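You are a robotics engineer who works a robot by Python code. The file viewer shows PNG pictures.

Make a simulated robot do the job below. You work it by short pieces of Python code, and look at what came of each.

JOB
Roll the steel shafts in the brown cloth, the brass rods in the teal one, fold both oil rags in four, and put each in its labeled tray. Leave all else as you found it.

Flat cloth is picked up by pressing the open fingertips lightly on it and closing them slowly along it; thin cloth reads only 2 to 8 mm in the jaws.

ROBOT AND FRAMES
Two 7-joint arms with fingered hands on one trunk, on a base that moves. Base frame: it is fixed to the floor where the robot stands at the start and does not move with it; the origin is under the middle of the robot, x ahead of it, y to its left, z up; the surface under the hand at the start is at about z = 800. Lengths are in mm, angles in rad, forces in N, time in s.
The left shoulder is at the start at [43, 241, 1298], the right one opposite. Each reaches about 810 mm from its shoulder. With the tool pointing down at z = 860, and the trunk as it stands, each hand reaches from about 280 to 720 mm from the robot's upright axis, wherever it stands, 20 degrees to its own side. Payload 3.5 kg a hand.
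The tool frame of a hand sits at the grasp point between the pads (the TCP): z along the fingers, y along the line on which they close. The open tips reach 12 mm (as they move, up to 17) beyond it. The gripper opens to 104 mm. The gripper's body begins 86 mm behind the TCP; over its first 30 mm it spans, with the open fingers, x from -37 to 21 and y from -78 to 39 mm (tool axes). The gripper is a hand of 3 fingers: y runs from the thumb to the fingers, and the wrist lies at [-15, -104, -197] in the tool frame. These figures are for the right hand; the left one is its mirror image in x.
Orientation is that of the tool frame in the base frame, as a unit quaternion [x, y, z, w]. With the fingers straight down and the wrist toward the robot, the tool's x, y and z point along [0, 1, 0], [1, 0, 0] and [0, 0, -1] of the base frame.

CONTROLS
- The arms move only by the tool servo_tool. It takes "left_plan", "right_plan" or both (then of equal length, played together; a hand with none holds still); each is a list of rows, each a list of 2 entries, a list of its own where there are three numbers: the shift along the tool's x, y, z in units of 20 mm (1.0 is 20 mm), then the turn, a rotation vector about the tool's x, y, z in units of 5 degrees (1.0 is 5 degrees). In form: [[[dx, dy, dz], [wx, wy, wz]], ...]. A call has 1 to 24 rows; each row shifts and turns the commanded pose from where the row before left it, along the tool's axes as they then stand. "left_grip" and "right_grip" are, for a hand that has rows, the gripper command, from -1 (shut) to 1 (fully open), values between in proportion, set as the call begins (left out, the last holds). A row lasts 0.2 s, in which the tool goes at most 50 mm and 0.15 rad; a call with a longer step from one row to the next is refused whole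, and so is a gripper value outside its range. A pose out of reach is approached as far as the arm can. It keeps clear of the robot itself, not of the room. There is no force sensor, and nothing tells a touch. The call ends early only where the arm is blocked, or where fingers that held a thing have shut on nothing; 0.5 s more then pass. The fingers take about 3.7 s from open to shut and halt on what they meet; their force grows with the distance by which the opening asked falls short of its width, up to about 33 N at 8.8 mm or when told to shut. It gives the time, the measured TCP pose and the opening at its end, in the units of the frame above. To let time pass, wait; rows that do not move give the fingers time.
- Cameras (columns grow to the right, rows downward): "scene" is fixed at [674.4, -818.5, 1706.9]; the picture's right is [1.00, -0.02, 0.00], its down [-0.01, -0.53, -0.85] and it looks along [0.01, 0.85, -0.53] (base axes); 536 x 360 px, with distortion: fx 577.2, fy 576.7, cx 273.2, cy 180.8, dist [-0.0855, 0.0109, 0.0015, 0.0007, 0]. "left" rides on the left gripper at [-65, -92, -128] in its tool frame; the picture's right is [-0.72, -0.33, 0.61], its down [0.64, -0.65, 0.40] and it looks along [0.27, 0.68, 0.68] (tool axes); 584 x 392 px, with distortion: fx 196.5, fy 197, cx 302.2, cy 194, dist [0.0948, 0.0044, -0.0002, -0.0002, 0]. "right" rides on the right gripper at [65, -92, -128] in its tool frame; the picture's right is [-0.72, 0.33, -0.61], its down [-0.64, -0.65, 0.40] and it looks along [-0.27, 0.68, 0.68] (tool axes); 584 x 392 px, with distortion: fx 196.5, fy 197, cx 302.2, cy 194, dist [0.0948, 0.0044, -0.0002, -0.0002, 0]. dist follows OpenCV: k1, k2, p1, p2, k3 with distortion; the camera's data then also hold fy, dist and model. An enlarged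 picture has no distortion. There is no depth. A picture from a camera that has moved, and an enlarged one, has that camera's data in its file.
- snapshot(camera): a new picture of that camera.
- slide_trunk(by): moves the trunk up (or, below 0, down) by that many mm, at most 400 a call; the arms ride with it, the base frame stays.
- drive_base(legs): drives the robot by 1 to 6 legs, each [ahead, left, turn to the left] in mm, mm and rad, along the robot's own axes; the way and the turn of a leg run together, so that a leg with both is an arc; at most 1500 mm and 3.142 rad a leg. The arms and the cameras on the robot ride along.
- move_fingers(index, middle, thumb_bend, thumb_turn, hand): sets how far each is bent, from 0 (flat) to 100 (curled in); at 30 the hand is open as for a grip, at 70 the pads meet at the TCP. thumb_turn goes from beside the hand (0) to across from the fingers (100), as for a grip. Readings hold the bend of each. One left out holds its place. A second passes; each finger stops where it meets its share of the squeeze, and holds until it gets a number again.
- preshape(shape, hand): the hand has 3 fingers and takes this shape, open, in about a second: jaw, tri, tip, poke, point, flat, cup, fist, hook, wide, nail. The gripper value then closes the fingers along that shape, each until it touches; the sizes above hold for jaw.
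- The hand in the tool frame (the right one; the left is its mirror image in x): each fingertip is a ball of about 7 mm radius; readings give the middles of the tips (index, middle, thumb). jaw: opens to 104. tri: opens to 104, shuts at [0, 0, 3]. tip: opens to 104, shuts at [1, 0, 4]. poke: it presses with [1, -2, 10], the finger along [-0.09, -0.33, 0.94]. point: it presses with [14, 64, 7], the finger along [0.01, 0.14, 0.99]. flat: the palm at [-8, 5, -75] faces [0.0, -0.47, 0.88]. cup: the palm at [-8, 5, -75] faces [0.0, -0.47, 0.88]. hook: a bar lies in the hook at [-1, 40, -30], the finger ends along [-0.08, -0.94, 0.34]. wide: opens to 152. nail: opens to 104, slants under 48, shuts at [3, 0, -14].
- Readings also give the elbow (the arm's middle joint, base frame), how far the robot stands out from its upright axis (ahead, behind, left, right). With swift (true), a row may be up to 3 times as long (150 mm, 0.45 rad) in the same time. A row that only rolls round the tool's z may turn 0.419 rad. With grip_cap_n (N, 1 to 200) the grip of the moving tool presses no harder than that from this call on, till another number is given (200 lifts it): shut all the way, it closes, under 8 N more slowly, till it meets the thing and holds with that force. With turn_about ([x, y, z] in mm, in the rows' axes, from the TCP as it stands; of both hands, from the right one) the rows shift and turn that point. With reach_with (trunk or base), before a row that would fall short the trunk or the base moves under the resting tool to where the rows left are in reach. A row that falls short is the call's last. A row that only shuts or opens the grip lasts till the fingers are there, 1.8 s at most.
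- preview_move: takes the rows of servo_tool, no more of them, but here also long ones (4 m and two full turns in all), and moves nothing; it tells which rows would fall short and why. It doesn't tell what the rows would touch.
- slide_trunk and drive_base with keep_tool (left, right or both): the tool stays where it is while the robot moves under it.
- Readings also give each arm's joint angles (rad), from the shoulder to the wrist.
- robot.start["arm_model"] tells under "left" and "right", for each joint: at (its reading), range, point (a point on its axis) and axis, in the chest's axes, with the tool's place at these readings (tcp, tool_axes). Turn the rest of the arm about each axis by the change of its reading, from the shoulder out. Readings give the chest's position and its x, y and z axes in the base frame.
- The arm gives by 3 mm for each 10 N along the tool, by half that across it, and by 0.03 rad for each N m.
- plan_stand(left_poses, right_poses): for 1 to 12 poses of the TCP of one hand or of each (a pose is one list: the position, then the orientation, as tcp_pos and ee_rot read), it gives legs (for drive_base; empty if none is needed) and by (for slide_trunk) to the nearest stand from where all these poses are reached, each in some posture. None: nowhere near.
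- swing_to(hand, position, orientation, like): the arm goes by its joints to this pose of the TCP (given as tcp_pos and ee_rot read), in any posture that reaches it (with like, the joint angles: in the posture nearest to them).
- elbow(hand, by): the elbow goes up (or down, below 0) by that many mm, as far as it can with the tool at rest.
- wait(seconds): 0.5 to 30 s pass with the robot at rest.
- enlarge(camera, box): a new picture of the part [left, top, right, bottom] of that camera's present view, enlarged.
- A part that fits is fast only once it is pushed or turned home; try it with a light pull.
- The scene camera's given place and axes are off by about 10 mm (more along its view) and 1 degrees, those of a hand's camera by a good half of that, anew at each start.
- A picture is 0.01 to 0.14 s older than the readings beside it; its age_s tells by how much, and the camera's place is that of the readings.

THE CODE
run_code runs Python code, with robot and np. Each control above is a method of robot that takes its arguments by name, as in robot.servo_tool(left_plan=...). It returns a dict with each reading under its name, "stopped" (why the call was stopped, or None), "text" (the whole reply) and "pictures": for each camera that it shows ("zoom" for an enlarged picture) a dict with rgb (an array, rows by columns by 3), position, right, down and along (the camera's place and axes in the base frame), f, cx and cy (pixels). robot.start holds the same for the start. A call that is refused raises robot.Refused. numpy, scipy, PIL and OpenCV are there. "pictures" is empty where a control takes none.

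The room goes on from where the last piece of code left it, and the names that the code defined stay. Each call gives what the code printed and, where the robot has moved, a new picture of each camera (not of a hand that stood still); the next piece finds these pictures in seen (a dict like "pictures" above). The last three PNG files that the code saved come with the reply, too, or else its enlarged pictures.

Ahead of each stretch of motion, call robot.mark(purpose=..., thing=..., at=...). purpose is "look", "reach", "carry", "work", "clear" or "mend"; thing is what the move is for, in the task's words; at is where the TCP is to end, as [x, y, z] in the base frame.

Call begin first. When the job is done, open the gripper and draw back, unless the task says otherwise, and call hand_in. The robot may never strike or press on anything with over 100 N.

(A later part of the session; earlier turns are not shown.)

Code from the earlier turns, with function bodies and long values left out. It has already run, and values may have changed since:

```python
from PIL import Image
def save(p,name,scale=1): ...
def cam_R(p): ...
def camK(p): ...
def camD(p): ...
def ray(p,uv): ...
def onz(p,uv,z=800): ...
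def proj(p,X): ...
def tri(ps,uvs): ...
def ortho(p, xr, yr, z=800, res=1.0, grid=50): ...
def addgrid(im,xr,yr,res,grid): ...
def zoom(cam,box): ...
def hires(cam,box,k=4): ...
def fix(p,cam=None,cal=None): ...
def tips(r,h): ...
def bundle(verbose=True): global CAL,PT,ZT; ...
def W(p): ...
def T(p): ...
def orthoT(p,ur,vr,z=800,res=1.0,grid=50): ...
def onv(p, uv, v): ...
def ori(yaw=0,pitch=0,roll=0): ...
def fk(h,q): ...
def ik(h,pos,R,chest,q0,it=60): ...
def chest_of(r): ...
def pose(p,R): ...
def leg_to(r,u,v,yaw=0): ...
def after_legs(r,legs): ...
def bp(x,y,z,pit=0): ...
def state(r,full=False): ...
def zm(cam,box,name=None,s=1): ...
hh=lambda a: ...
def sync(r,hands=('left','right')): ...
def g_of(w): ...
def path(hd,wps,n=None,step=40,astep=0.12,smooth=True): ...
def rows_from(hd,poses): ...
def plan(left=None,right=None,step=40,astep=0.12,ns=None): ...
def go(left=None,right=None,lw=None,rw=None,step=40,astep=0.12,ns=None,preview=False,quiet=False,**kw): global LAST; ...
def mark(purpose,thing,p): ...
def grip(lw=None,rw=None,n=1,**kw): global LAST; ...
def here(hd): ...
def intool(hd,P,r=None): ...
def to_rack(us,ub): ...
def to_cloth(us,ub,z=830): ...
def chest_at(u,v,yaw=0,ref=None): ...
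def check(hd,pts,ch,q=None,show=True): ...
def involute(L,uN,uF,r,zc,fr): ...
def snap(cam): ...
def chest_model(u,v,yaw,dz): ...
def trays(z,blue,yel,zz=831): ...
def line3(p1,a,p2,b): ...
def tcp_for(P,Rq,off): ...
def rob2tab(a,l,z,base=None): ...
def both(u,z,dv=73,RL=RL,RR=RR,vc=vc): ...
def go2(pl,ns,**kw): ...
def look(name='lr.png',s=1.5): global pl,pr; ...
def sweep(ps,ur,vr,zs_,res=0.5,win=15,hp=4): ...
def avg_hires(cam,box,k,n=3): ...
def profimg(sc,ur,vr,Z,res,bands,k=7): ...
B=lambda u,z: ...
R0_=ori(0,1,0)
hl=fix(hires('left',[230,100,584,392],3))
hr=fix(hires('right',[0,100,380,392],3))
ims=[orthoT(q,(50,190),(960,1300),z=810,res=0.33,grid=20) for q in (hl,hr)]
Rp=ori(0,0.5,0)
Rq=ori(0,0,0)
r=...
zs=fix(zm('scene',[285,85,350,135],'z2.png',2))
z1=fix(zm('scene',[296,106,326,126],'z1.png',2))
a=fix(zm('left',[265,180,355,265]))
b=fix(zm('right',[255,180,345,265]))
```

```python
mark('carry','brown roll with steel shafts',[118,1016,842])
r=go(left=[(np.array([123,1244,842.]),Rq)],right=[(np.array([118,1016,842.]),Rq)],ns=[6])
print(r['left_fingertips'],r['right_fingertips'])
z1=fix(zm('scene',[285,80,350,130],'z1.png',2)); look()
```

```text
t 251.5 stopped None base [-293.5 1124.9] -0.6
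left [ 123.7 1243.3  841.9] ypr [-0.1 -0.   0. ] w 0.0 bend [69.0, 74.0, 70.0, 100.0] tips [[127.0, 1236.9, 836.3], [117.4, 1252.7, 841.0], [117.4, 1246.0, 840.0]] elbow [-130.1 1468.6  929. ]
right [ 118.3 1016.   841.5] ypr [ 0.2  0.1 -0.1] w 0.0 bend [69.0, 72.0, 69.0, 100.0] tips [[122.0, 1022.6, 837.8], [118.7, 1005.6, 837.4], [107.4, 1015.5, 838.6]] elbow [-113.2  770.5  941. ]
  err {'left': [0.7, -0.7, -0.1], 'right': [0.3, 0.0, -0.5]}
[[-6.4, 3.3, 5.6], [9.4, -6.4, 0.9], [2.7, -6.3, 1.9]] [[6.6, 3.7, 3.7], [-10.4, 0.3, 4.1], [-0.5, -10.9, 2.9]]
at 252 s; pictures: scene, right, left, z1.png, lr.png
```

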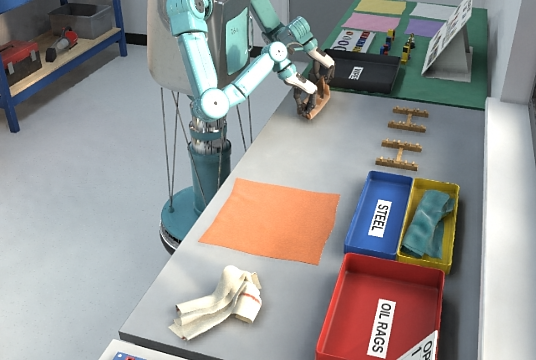

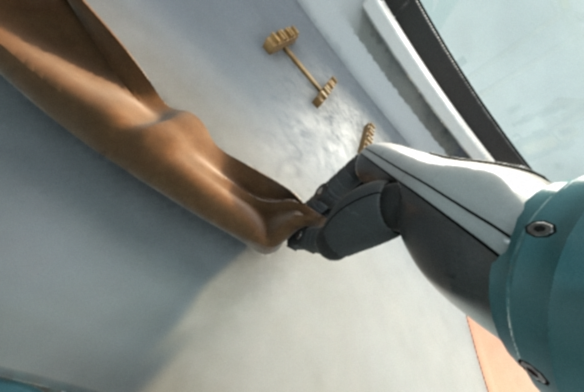

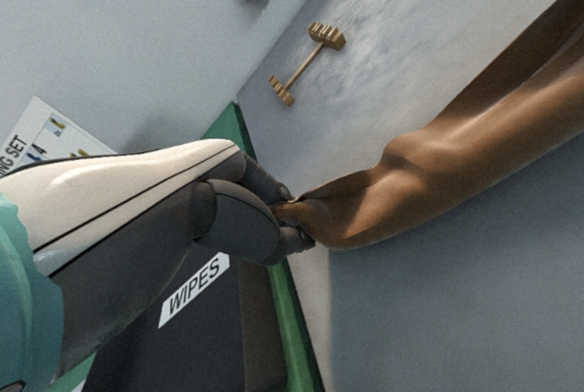

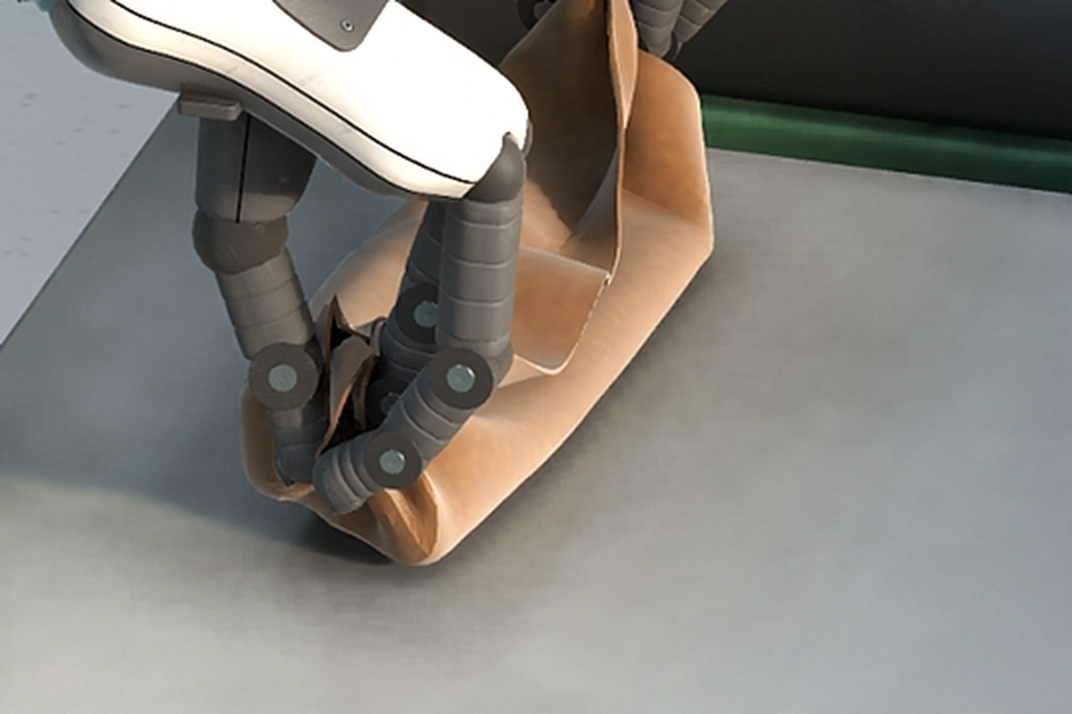

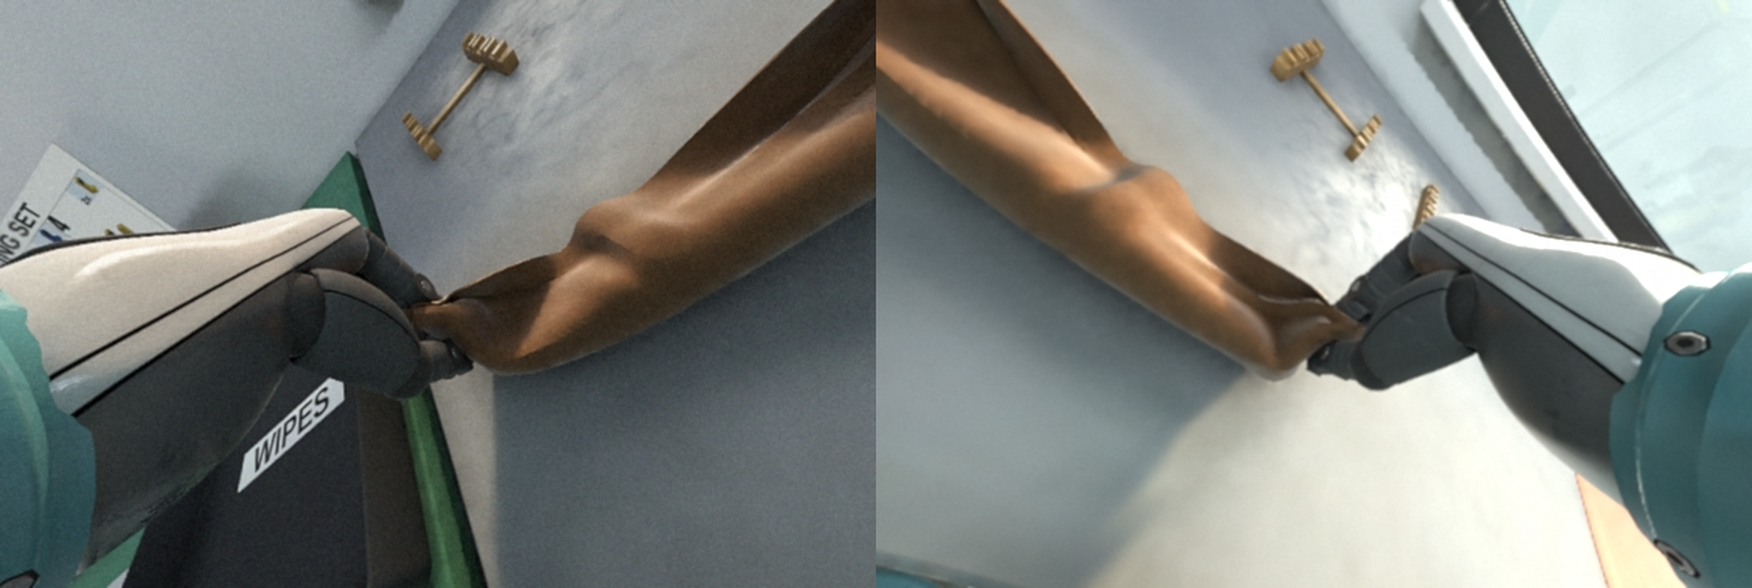

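```python
print(np.round(onv(z1,np.array([[425,565],[250,480],[440,530]]),1027)),np.round(onv(z1,np.array([[713,240]]),1228)))
mark('carry','brown roll with steel shafts',[118,1017,864])
r=go(left=[(np.array([123,1243,864.]),Rq)],right=[(np.array([118,1017,864.]),Rq)],ns=[5])
print(r['left_fingertips'],r['right_fingertips'])
z1=fix(zm('scene',[285,75,350,125],'z1.png',2)); look()
```

```text
[[ 134. 1027.  805.]
 [  90. 1027.  821.]
 [ 138. 1027.  814.]] [[ 158. 1228.  804.]]
t 254.0 stopped None base [-293.5 1124.9] -0.6
left [ 123.9 1241.6  864.5] ypr [-0.1 -0.1 -0.1] w 0.0 bend [69.0, 73.0, 70.0, 100.0] tips [[127.8, 1234.2, 860.3], [117.5, 1251.0, 863.6], [119.0, 1243.2, 862.2]] elbow [-118.7 1463.   931. ]
right [ 118.9 1017.   863.6] ypr [0.1 0.2 0. ] w 0.0 bend [69.0, 72.0, 69.0, 100.0] tips [[122.6, 1023.6, 859.9], [119.2, 1006.6, 859.5], [108.0, 1016.4, 860.7]] elbow [-103.5  775.9  944. ]
  err {'left': [0.9, -1.4, 0.5], 'right': [0.9, -0.0, -0.4]}
[[-7.4, 3.9, 4.2], [9.4, -6.4, 0.9], [1.6, -4.9, 2.3]] [[6.6, 3.7, 3.7], [-10.4, 0.3, 4.1], [-0.5, -10.9, 2.9]]
at 254 s; pictures: scene, right, left, z1.png, lr.png
```

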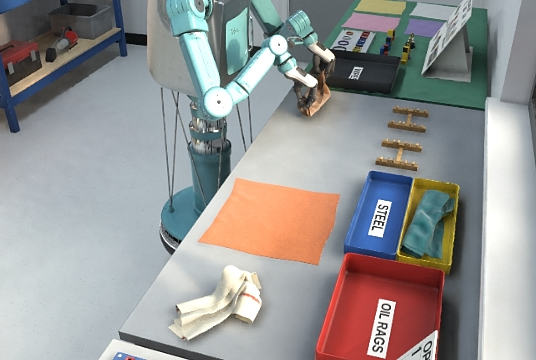

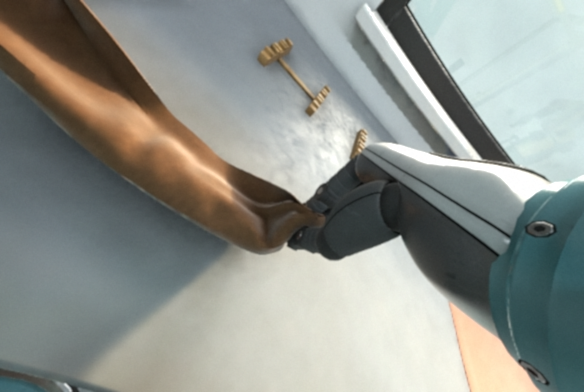

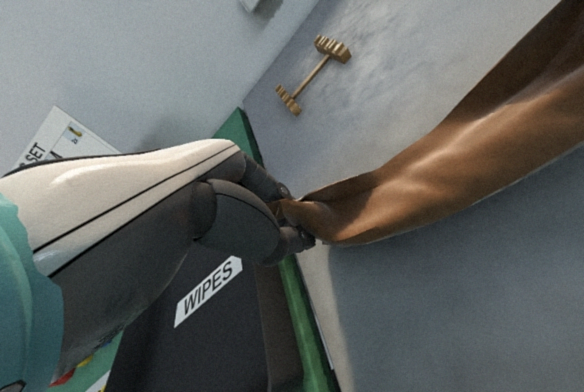

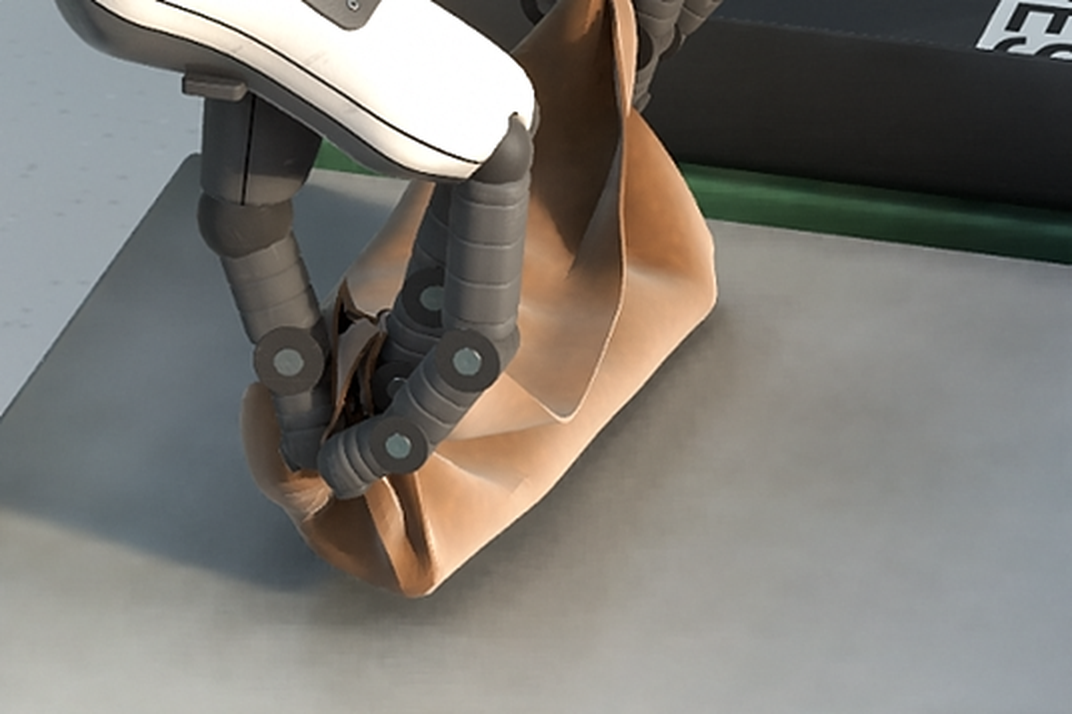

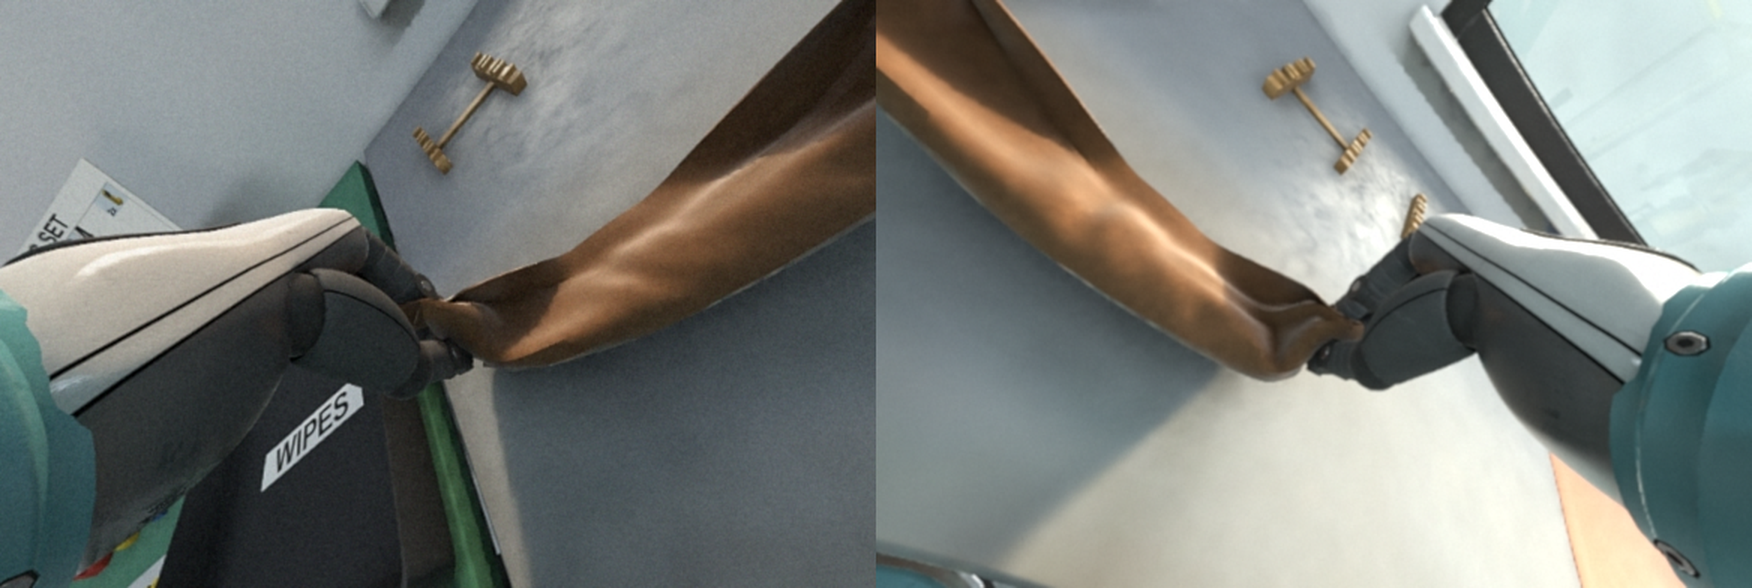

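```python
print(np.round(onv(z1,np.array([[420,597],[320,555],[245,450]]),1029)),np.round(onv(z1,np.array([[716,300],[712,240]]),1228)))
za=fix(zm('scene',[292,98,328,122],'z1.png',2))
zb=fix(zm('scene',[305,72,345,100],'z2.png',2))
a=fix(zm('left',[270,160,400,290])); b=fix(zm('right',[205,160,335,290]))
im=np.hstack([a['rgb'],b['rgb']]).astype('uint8'); Image.fromarray(im).resize((int(im.shape[1]*2),int(im.shape[0]*2)),Image.LANCZOS).save('lr2.png')
```

```text
[[ 132. 1029.  814.]
 [ 107. 1029.  821.]
 [  88. 1029.  846.]] [[ 159. 1228.  807.]
 [ 157. 1228.  824.]]
at 254 s; pictures: z1.png, z2.png
```

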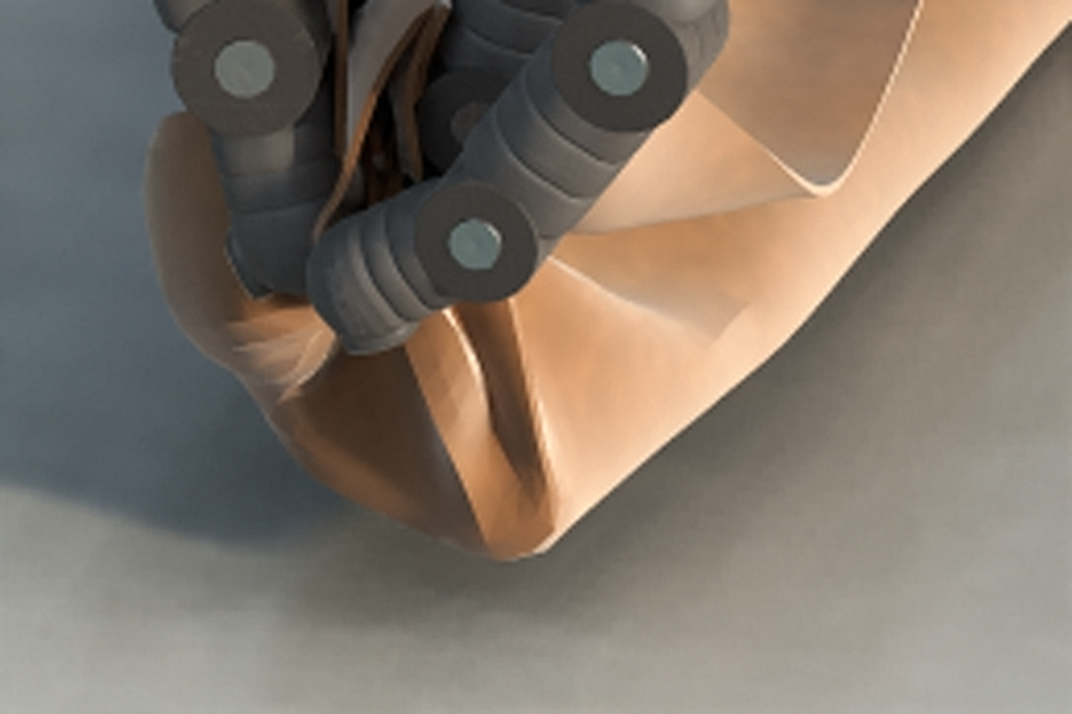

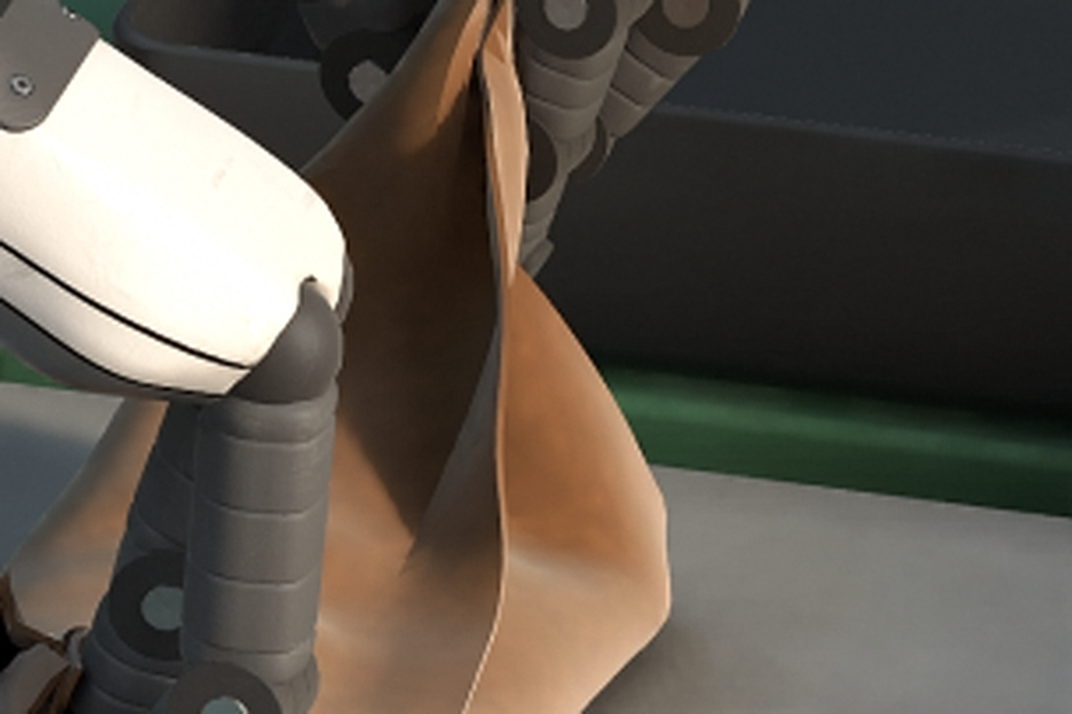

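```python
a=fix(zm('left',[265,160,400,270],'z1.png',2)); b=fix(zm('right',[205,160,340,270],'z2.png',2))
c=fix(zm('right',[0,0,200,150],'z3.png',2))
```

```text
at 254 s; pictures: z1.png, z2.png, z3.png
```

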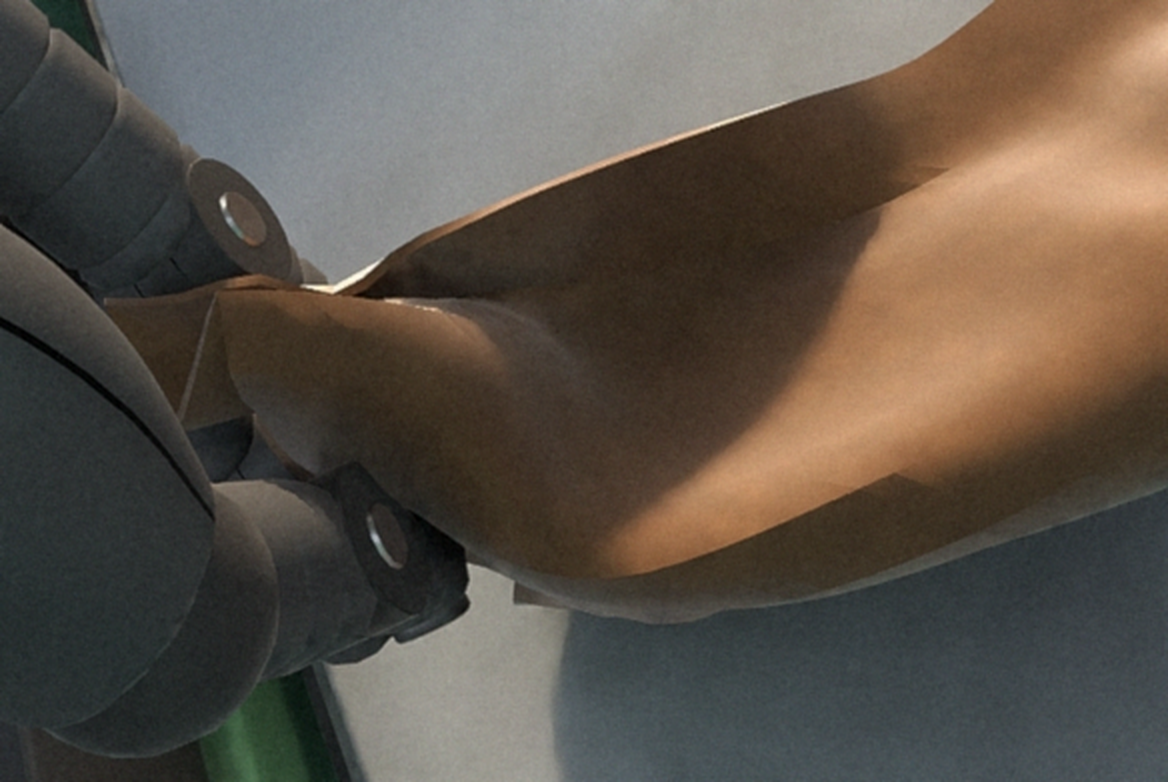

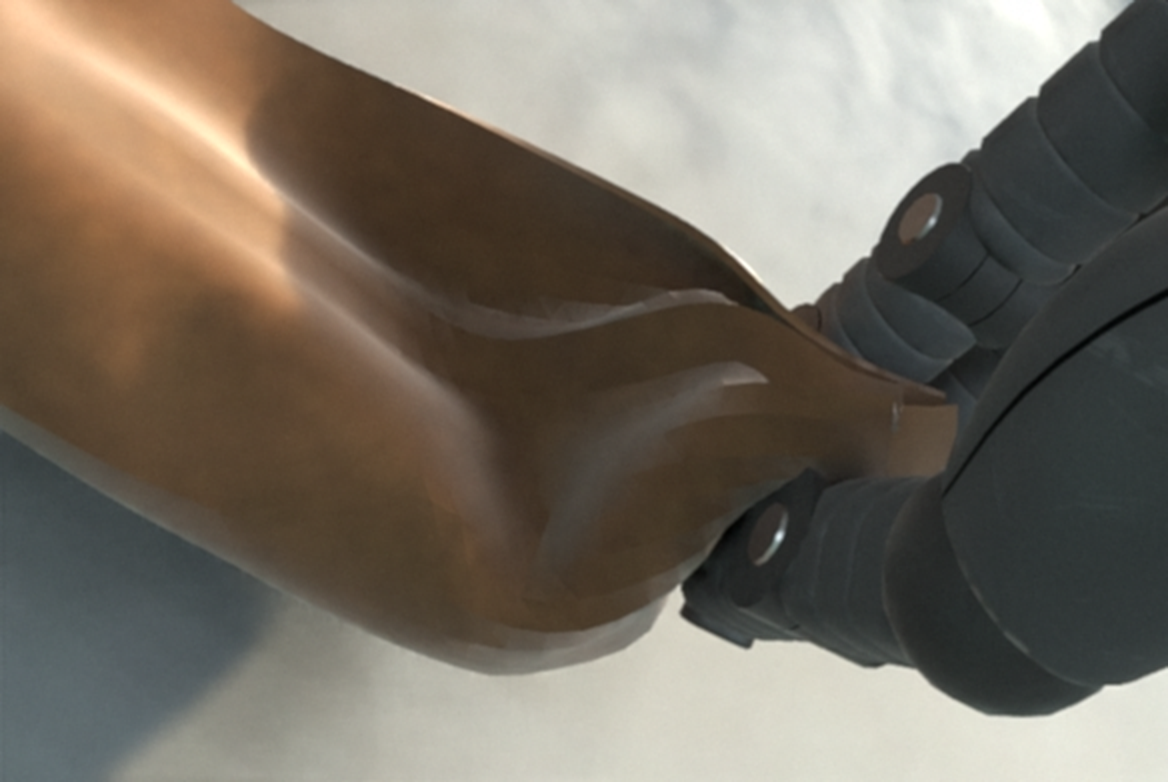

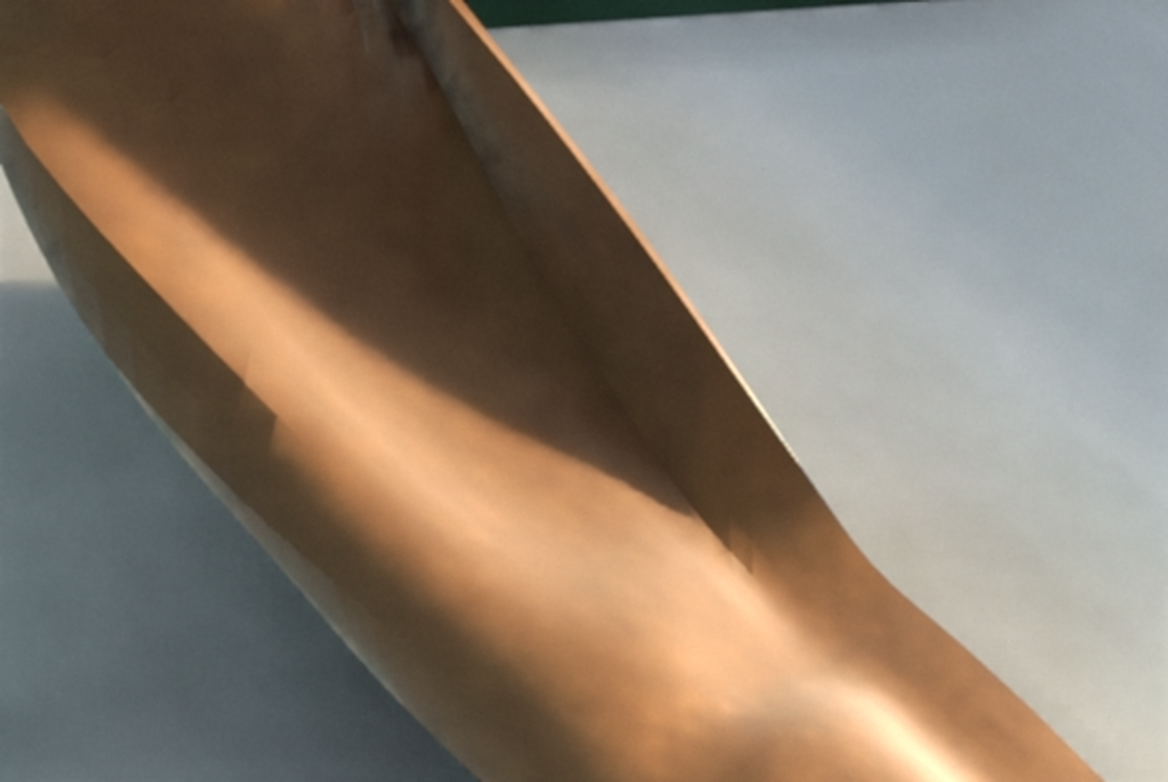

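```python
mark('mend','brown roll with steel shafts',[118,1011,818])
r=go(left=[(np.array([123,1249,818.]),Rq)],right=[(np.array([118,1011,818.]),Rq)],ns=[6],quiet=True)
r=go(left=[(np.array([123,1251,818.]),Rq),(np.array([122,1252,868.]),Rq)],right=[(np.array([118,1009,818.]),Rq),(np.array([119,1008,868.]),Rq)],ns=[6,5],lw=84,rw=84)
hl=fix(hires('left',[230,60,584,392],3)); hr=fix(hires('right',[0,60,380,392],3))
ims=[orthoT(q,(50,190),(960,1300),z=810,res=0.33,grid=20) for q in (hl,hr)]
zs=fix(zm('scene',[285,85,350,135],'z2.png',2))
ims.append(orthoT(zs,(50,190),(960,1300),z=810,res=0.33,grid=20))
Image.fromarray(np.vstack(ims)).save('o.png'); look()
```

```text
t 259.4 stopped None base [-293.5 1124.9] -0.6
left [ 122.2 1250.3  868.3] ypr [-0.1  0.1 -0.1] w 82.2 bend [38.0, 38.0, 39.0, 98.0] tips [[171.3, 1244.1, 864.3], [170.8, 1260.9, 863.7], [72.1, 1250.5, 864.9]] elbow [-120.3 1470.9  933. ]
right [ 119.1 1008.8  868.1] ypr [ 0.2 -0.   0. ] w 81.3 bend [38.0, 38.0, 39.0, 98.0] tips [[168.2, 1014.7, 864.9], [168.2, 998.0, 864.0], [69.3, 1008.9, 865.0]] elbow [-103.4  769.6  947. ]
  err {'left': [0.2, -1.7, 0.3], 'right': [0.1, 0.8, 0.1]}
at 259 s; pictures: scene, right, left, z2.png, o.png, lr.png
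```

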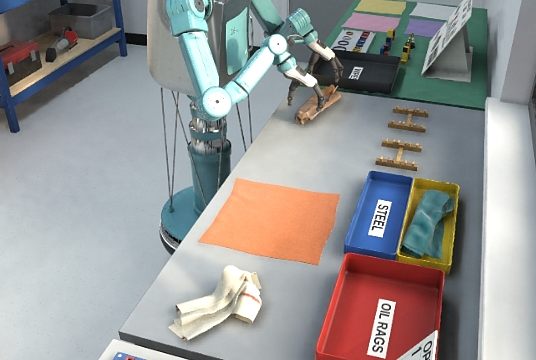

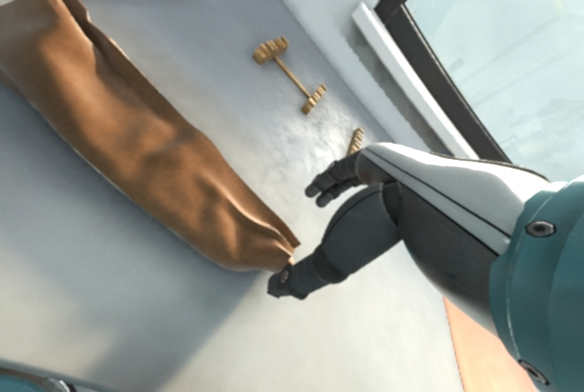

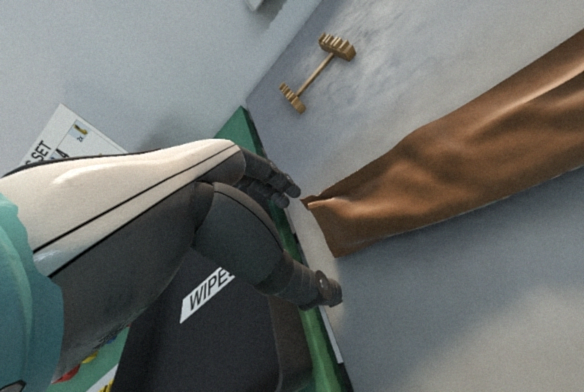

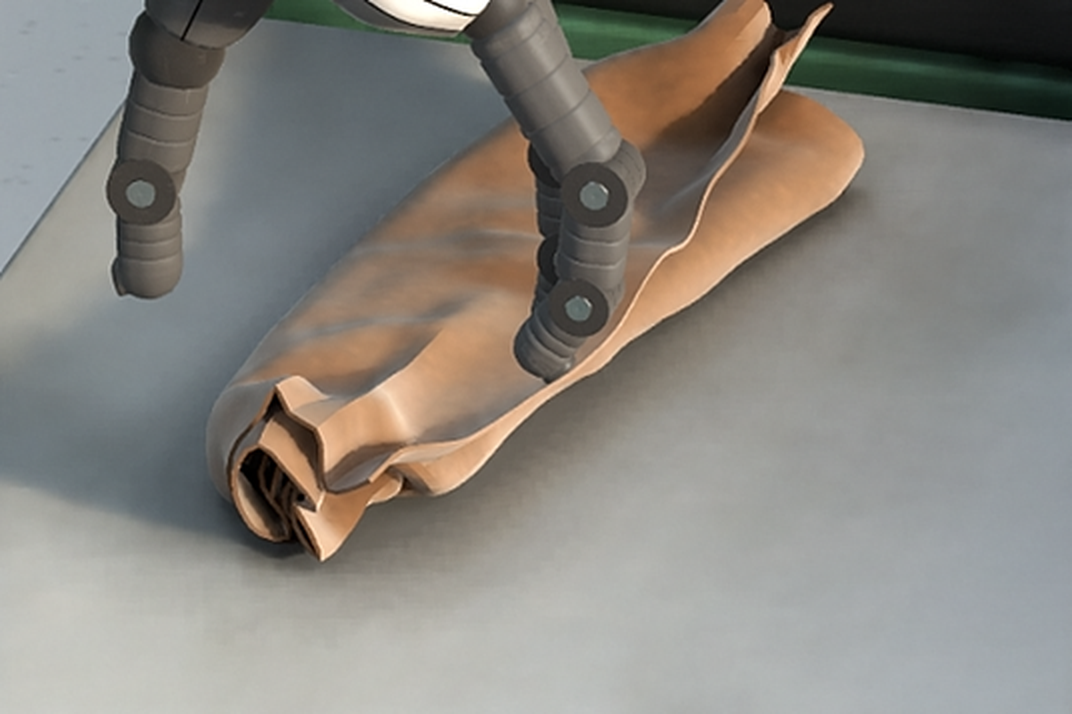

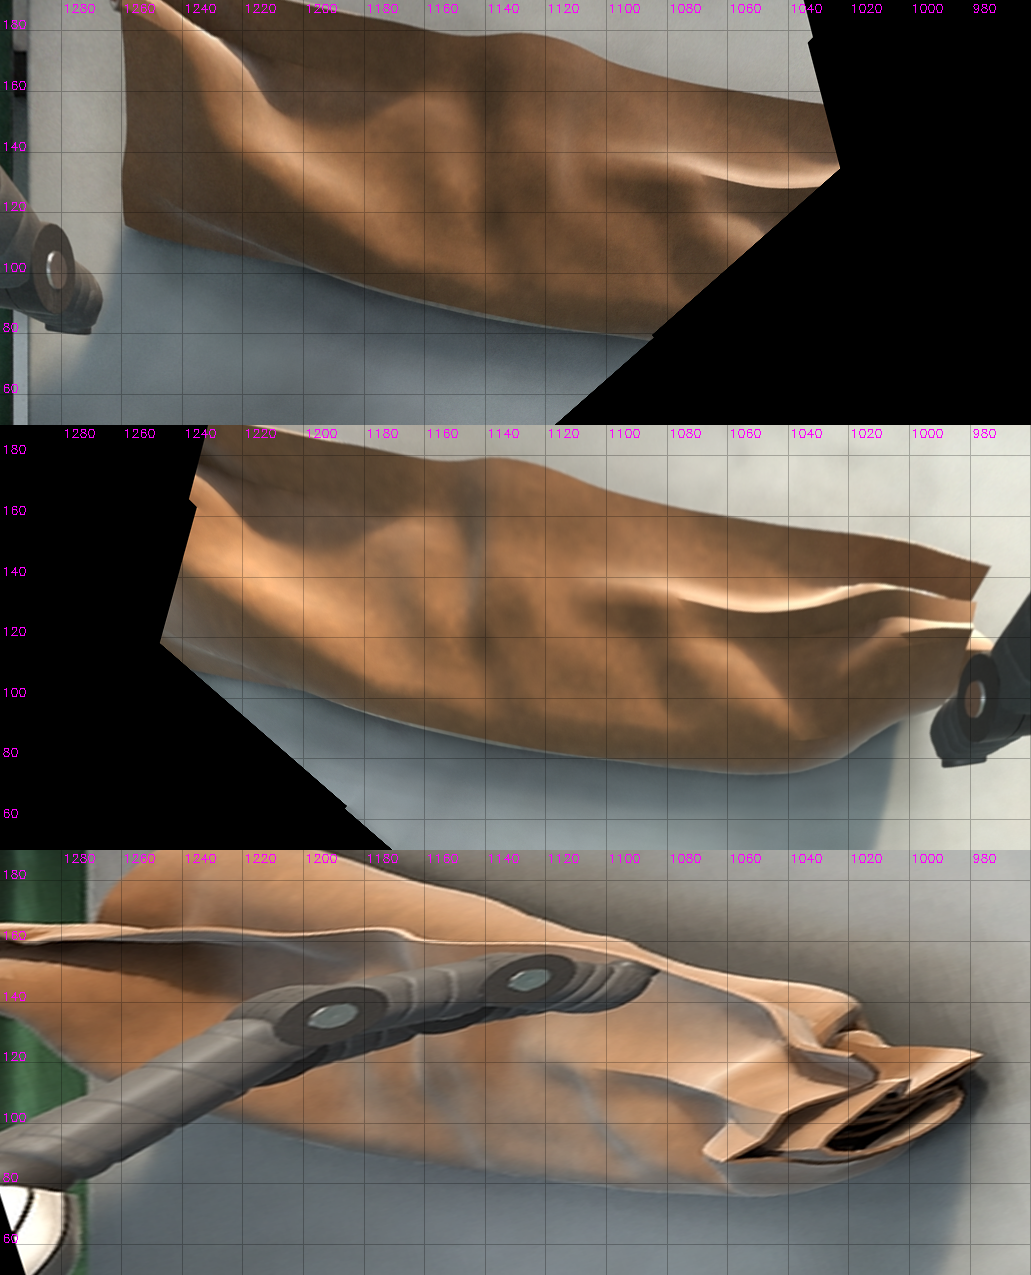

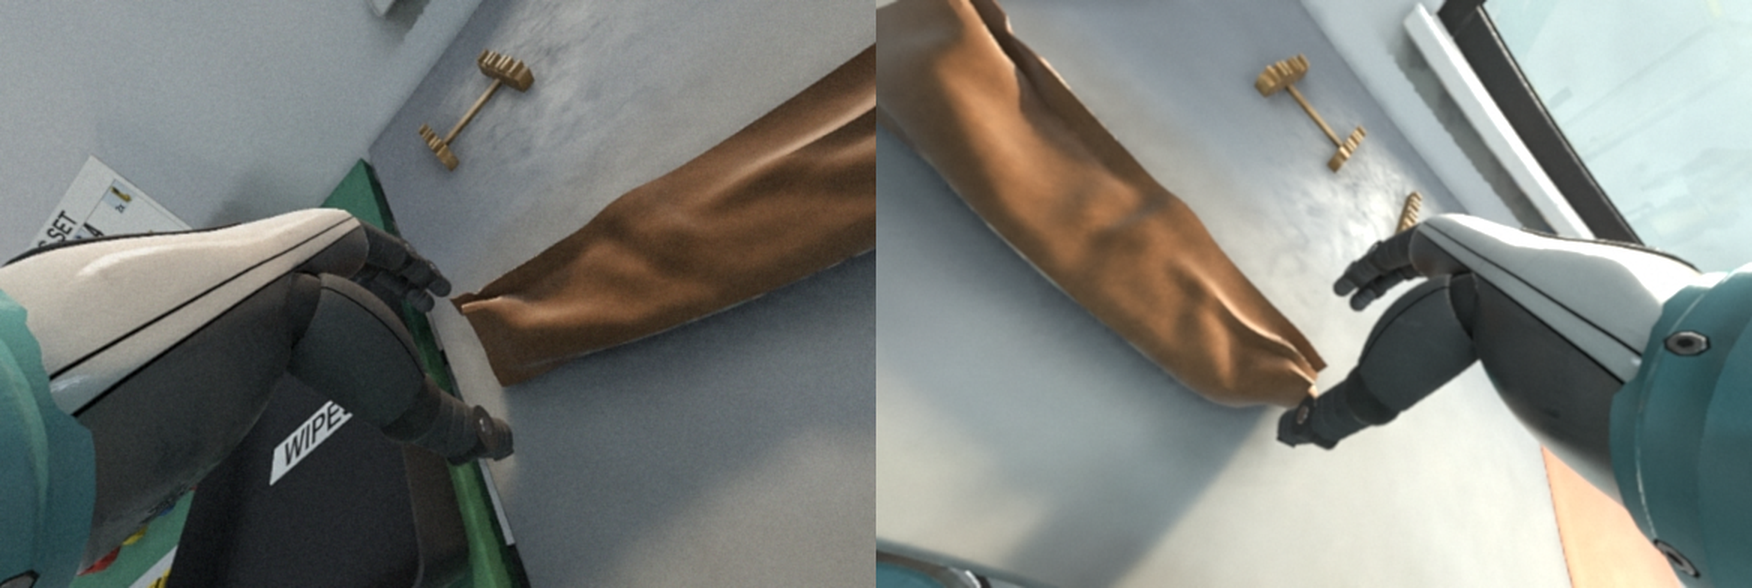

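```python
Image.fromarray(orthoT(zs,(50,220),(960,1300),z=809,res=0.33,grid=20)).save('o.png')
hl=fix(hires('left',[330,60,584,300],5)); hr=fix(hires('right',[0,0,260,290],5))
Z=np.arange(800,860,1.)
sc=sweep([hl,hr],(70,200),(1090,1220),Z,res=0.35,win=(9,31),hp=8)
Image.fromarray(profimg(sc,(70,200),(1090,1220),Z,0.35,[(1185,1205),(1140,1160),(1098,1118)],k=6)).save('p.png')
```

```text
at 259 s; pictures: o.png, p.png
```

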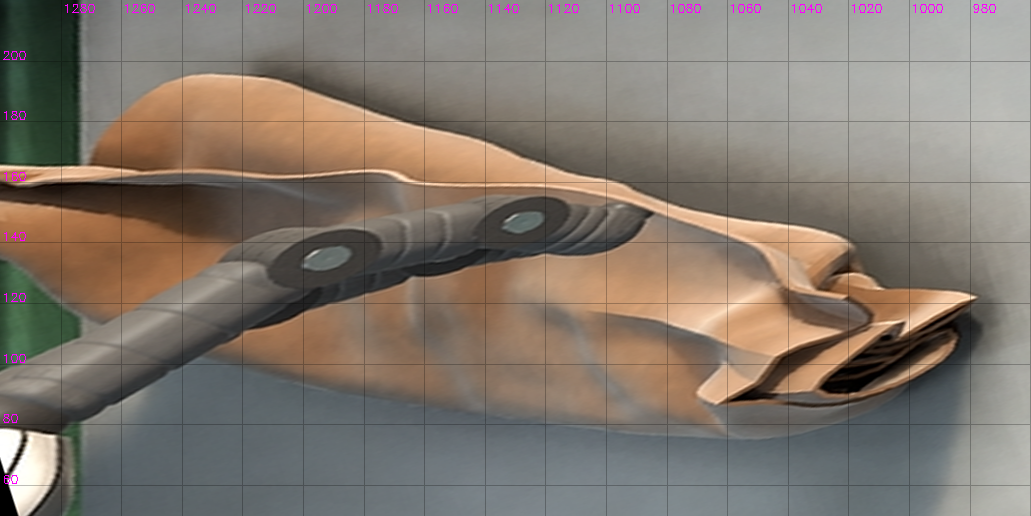

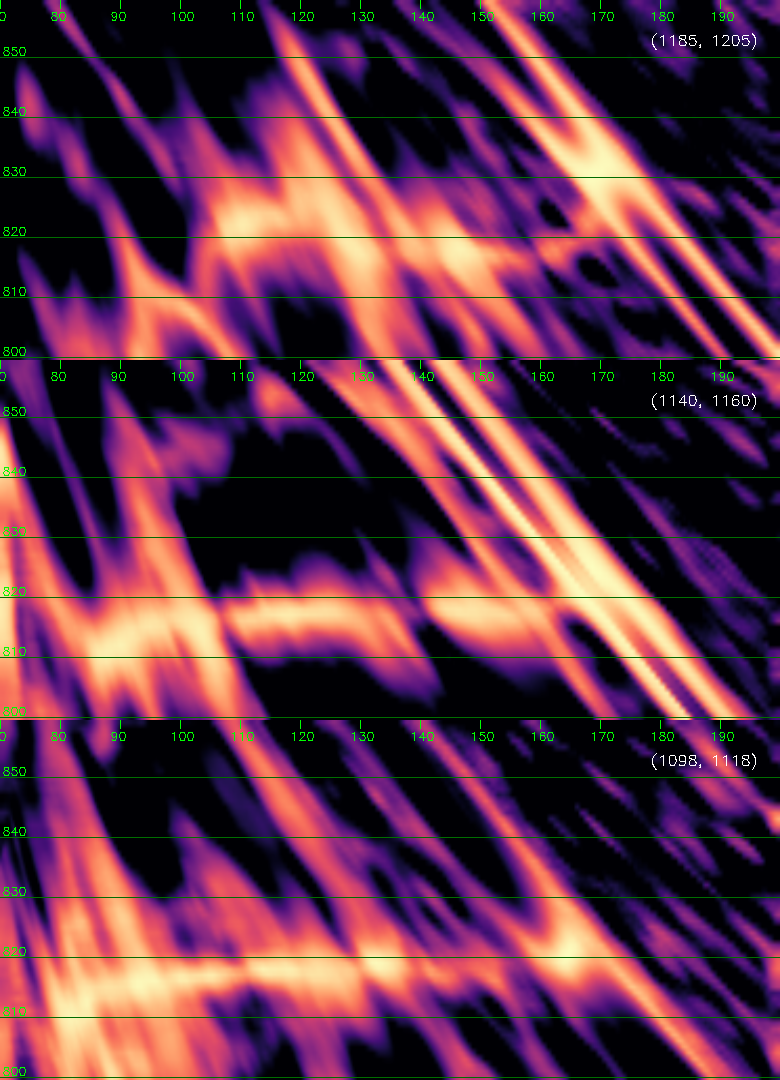

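```python
toff=np.array([0,-49.5,2.8]); RL=ori(-12,0,-11); RR=ori(-12,0,11)
dn=np.array([np.cos(np.radians(12)),-np.sin(np.radians(12)),0])
L0=np.array([126,1199,0.]); R0p=np.array([94,1060,0.])
S=lambda d,z:((tcp_for(L0+dn*d+[0,0,z],RL,toff),RL),(tcp_for(R0p+dn*d+[0,0,z],RR,toff),RR))
mark('mend','brown roll with steel shafts',S(48,822.5)[1][0])
r=go2([S(-3,850),S(0,822.5)],[4,3])
r=go2([S(48,822.5)],[8])
zs=fix(zm('scene',[285,85,360,140],'z2.png',2)); look()
Image.fromarray(orthoT(zs,(60,260),(960,1300),z=809,res=0.33,grid=20)).save('o.png')
```

```text
t 261.3 stopped None base [-293.5 1124.9] -0.6
left [ 174.4 1187.7  827.1] ypr [-12.   -0.3 -10.9] w 82.2 bend [38.0, 38.0, 39.0, 98.0] tips [[221.0, 1170.9, 824.0], [223.9, 1187.0, 820.2], [124.4, 1198.5, 825.2]] elbow [-104.4 1448.9  934. ]
right [ 142.9 1049.7  828. ] ypr [-11.9  -0.2  11.2] w 81.3 bend [38.0, 38.0, 39.0, 98.0] tips [[192.3, 1045.7, 825.8], [188.9, 1029.8, 821.6], [93.0, 1060.0, 825.8]] elbow [-120.1  803.   927. ]
  err {'left': [-0.2, -1.5, 1.9], 'right': [0.6, 0.5, 2.8]}
t 263.5 stopped None base [-293.5 1124.9] -0.6
left [ 221.9 1177.4  827.2] ypr [-12.1  -0.6 -11. ] w 83.7 bend [38.0, 38.0, 38.0, 98.0] tips [[268.4, 1160.6, 823.9], [271.3, 1176.7, 820.1], [173.1, 1187.1, 824.9]] elbow [ -71.3 1426.3  945. ]
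right [ 190.3 1039.8  827.4] ypr [-11.9  -0.2  11.2] w 84.3 bend [38.0, 38.0, 37.0, 99.0] tips [[239.6, 1035.7, 825.2], [236.3, 1019.9, 821.0], [140.9, 1050.7, 824.9]] elbow [-97.1 806.6 937. ]
  err {'left': [0.4, -1.8, 2.0], 'right': [1.0, 0.6, 2.2]}
at 264 s; pictures: scene, right, left, z2.png, lr.png, o.png
```

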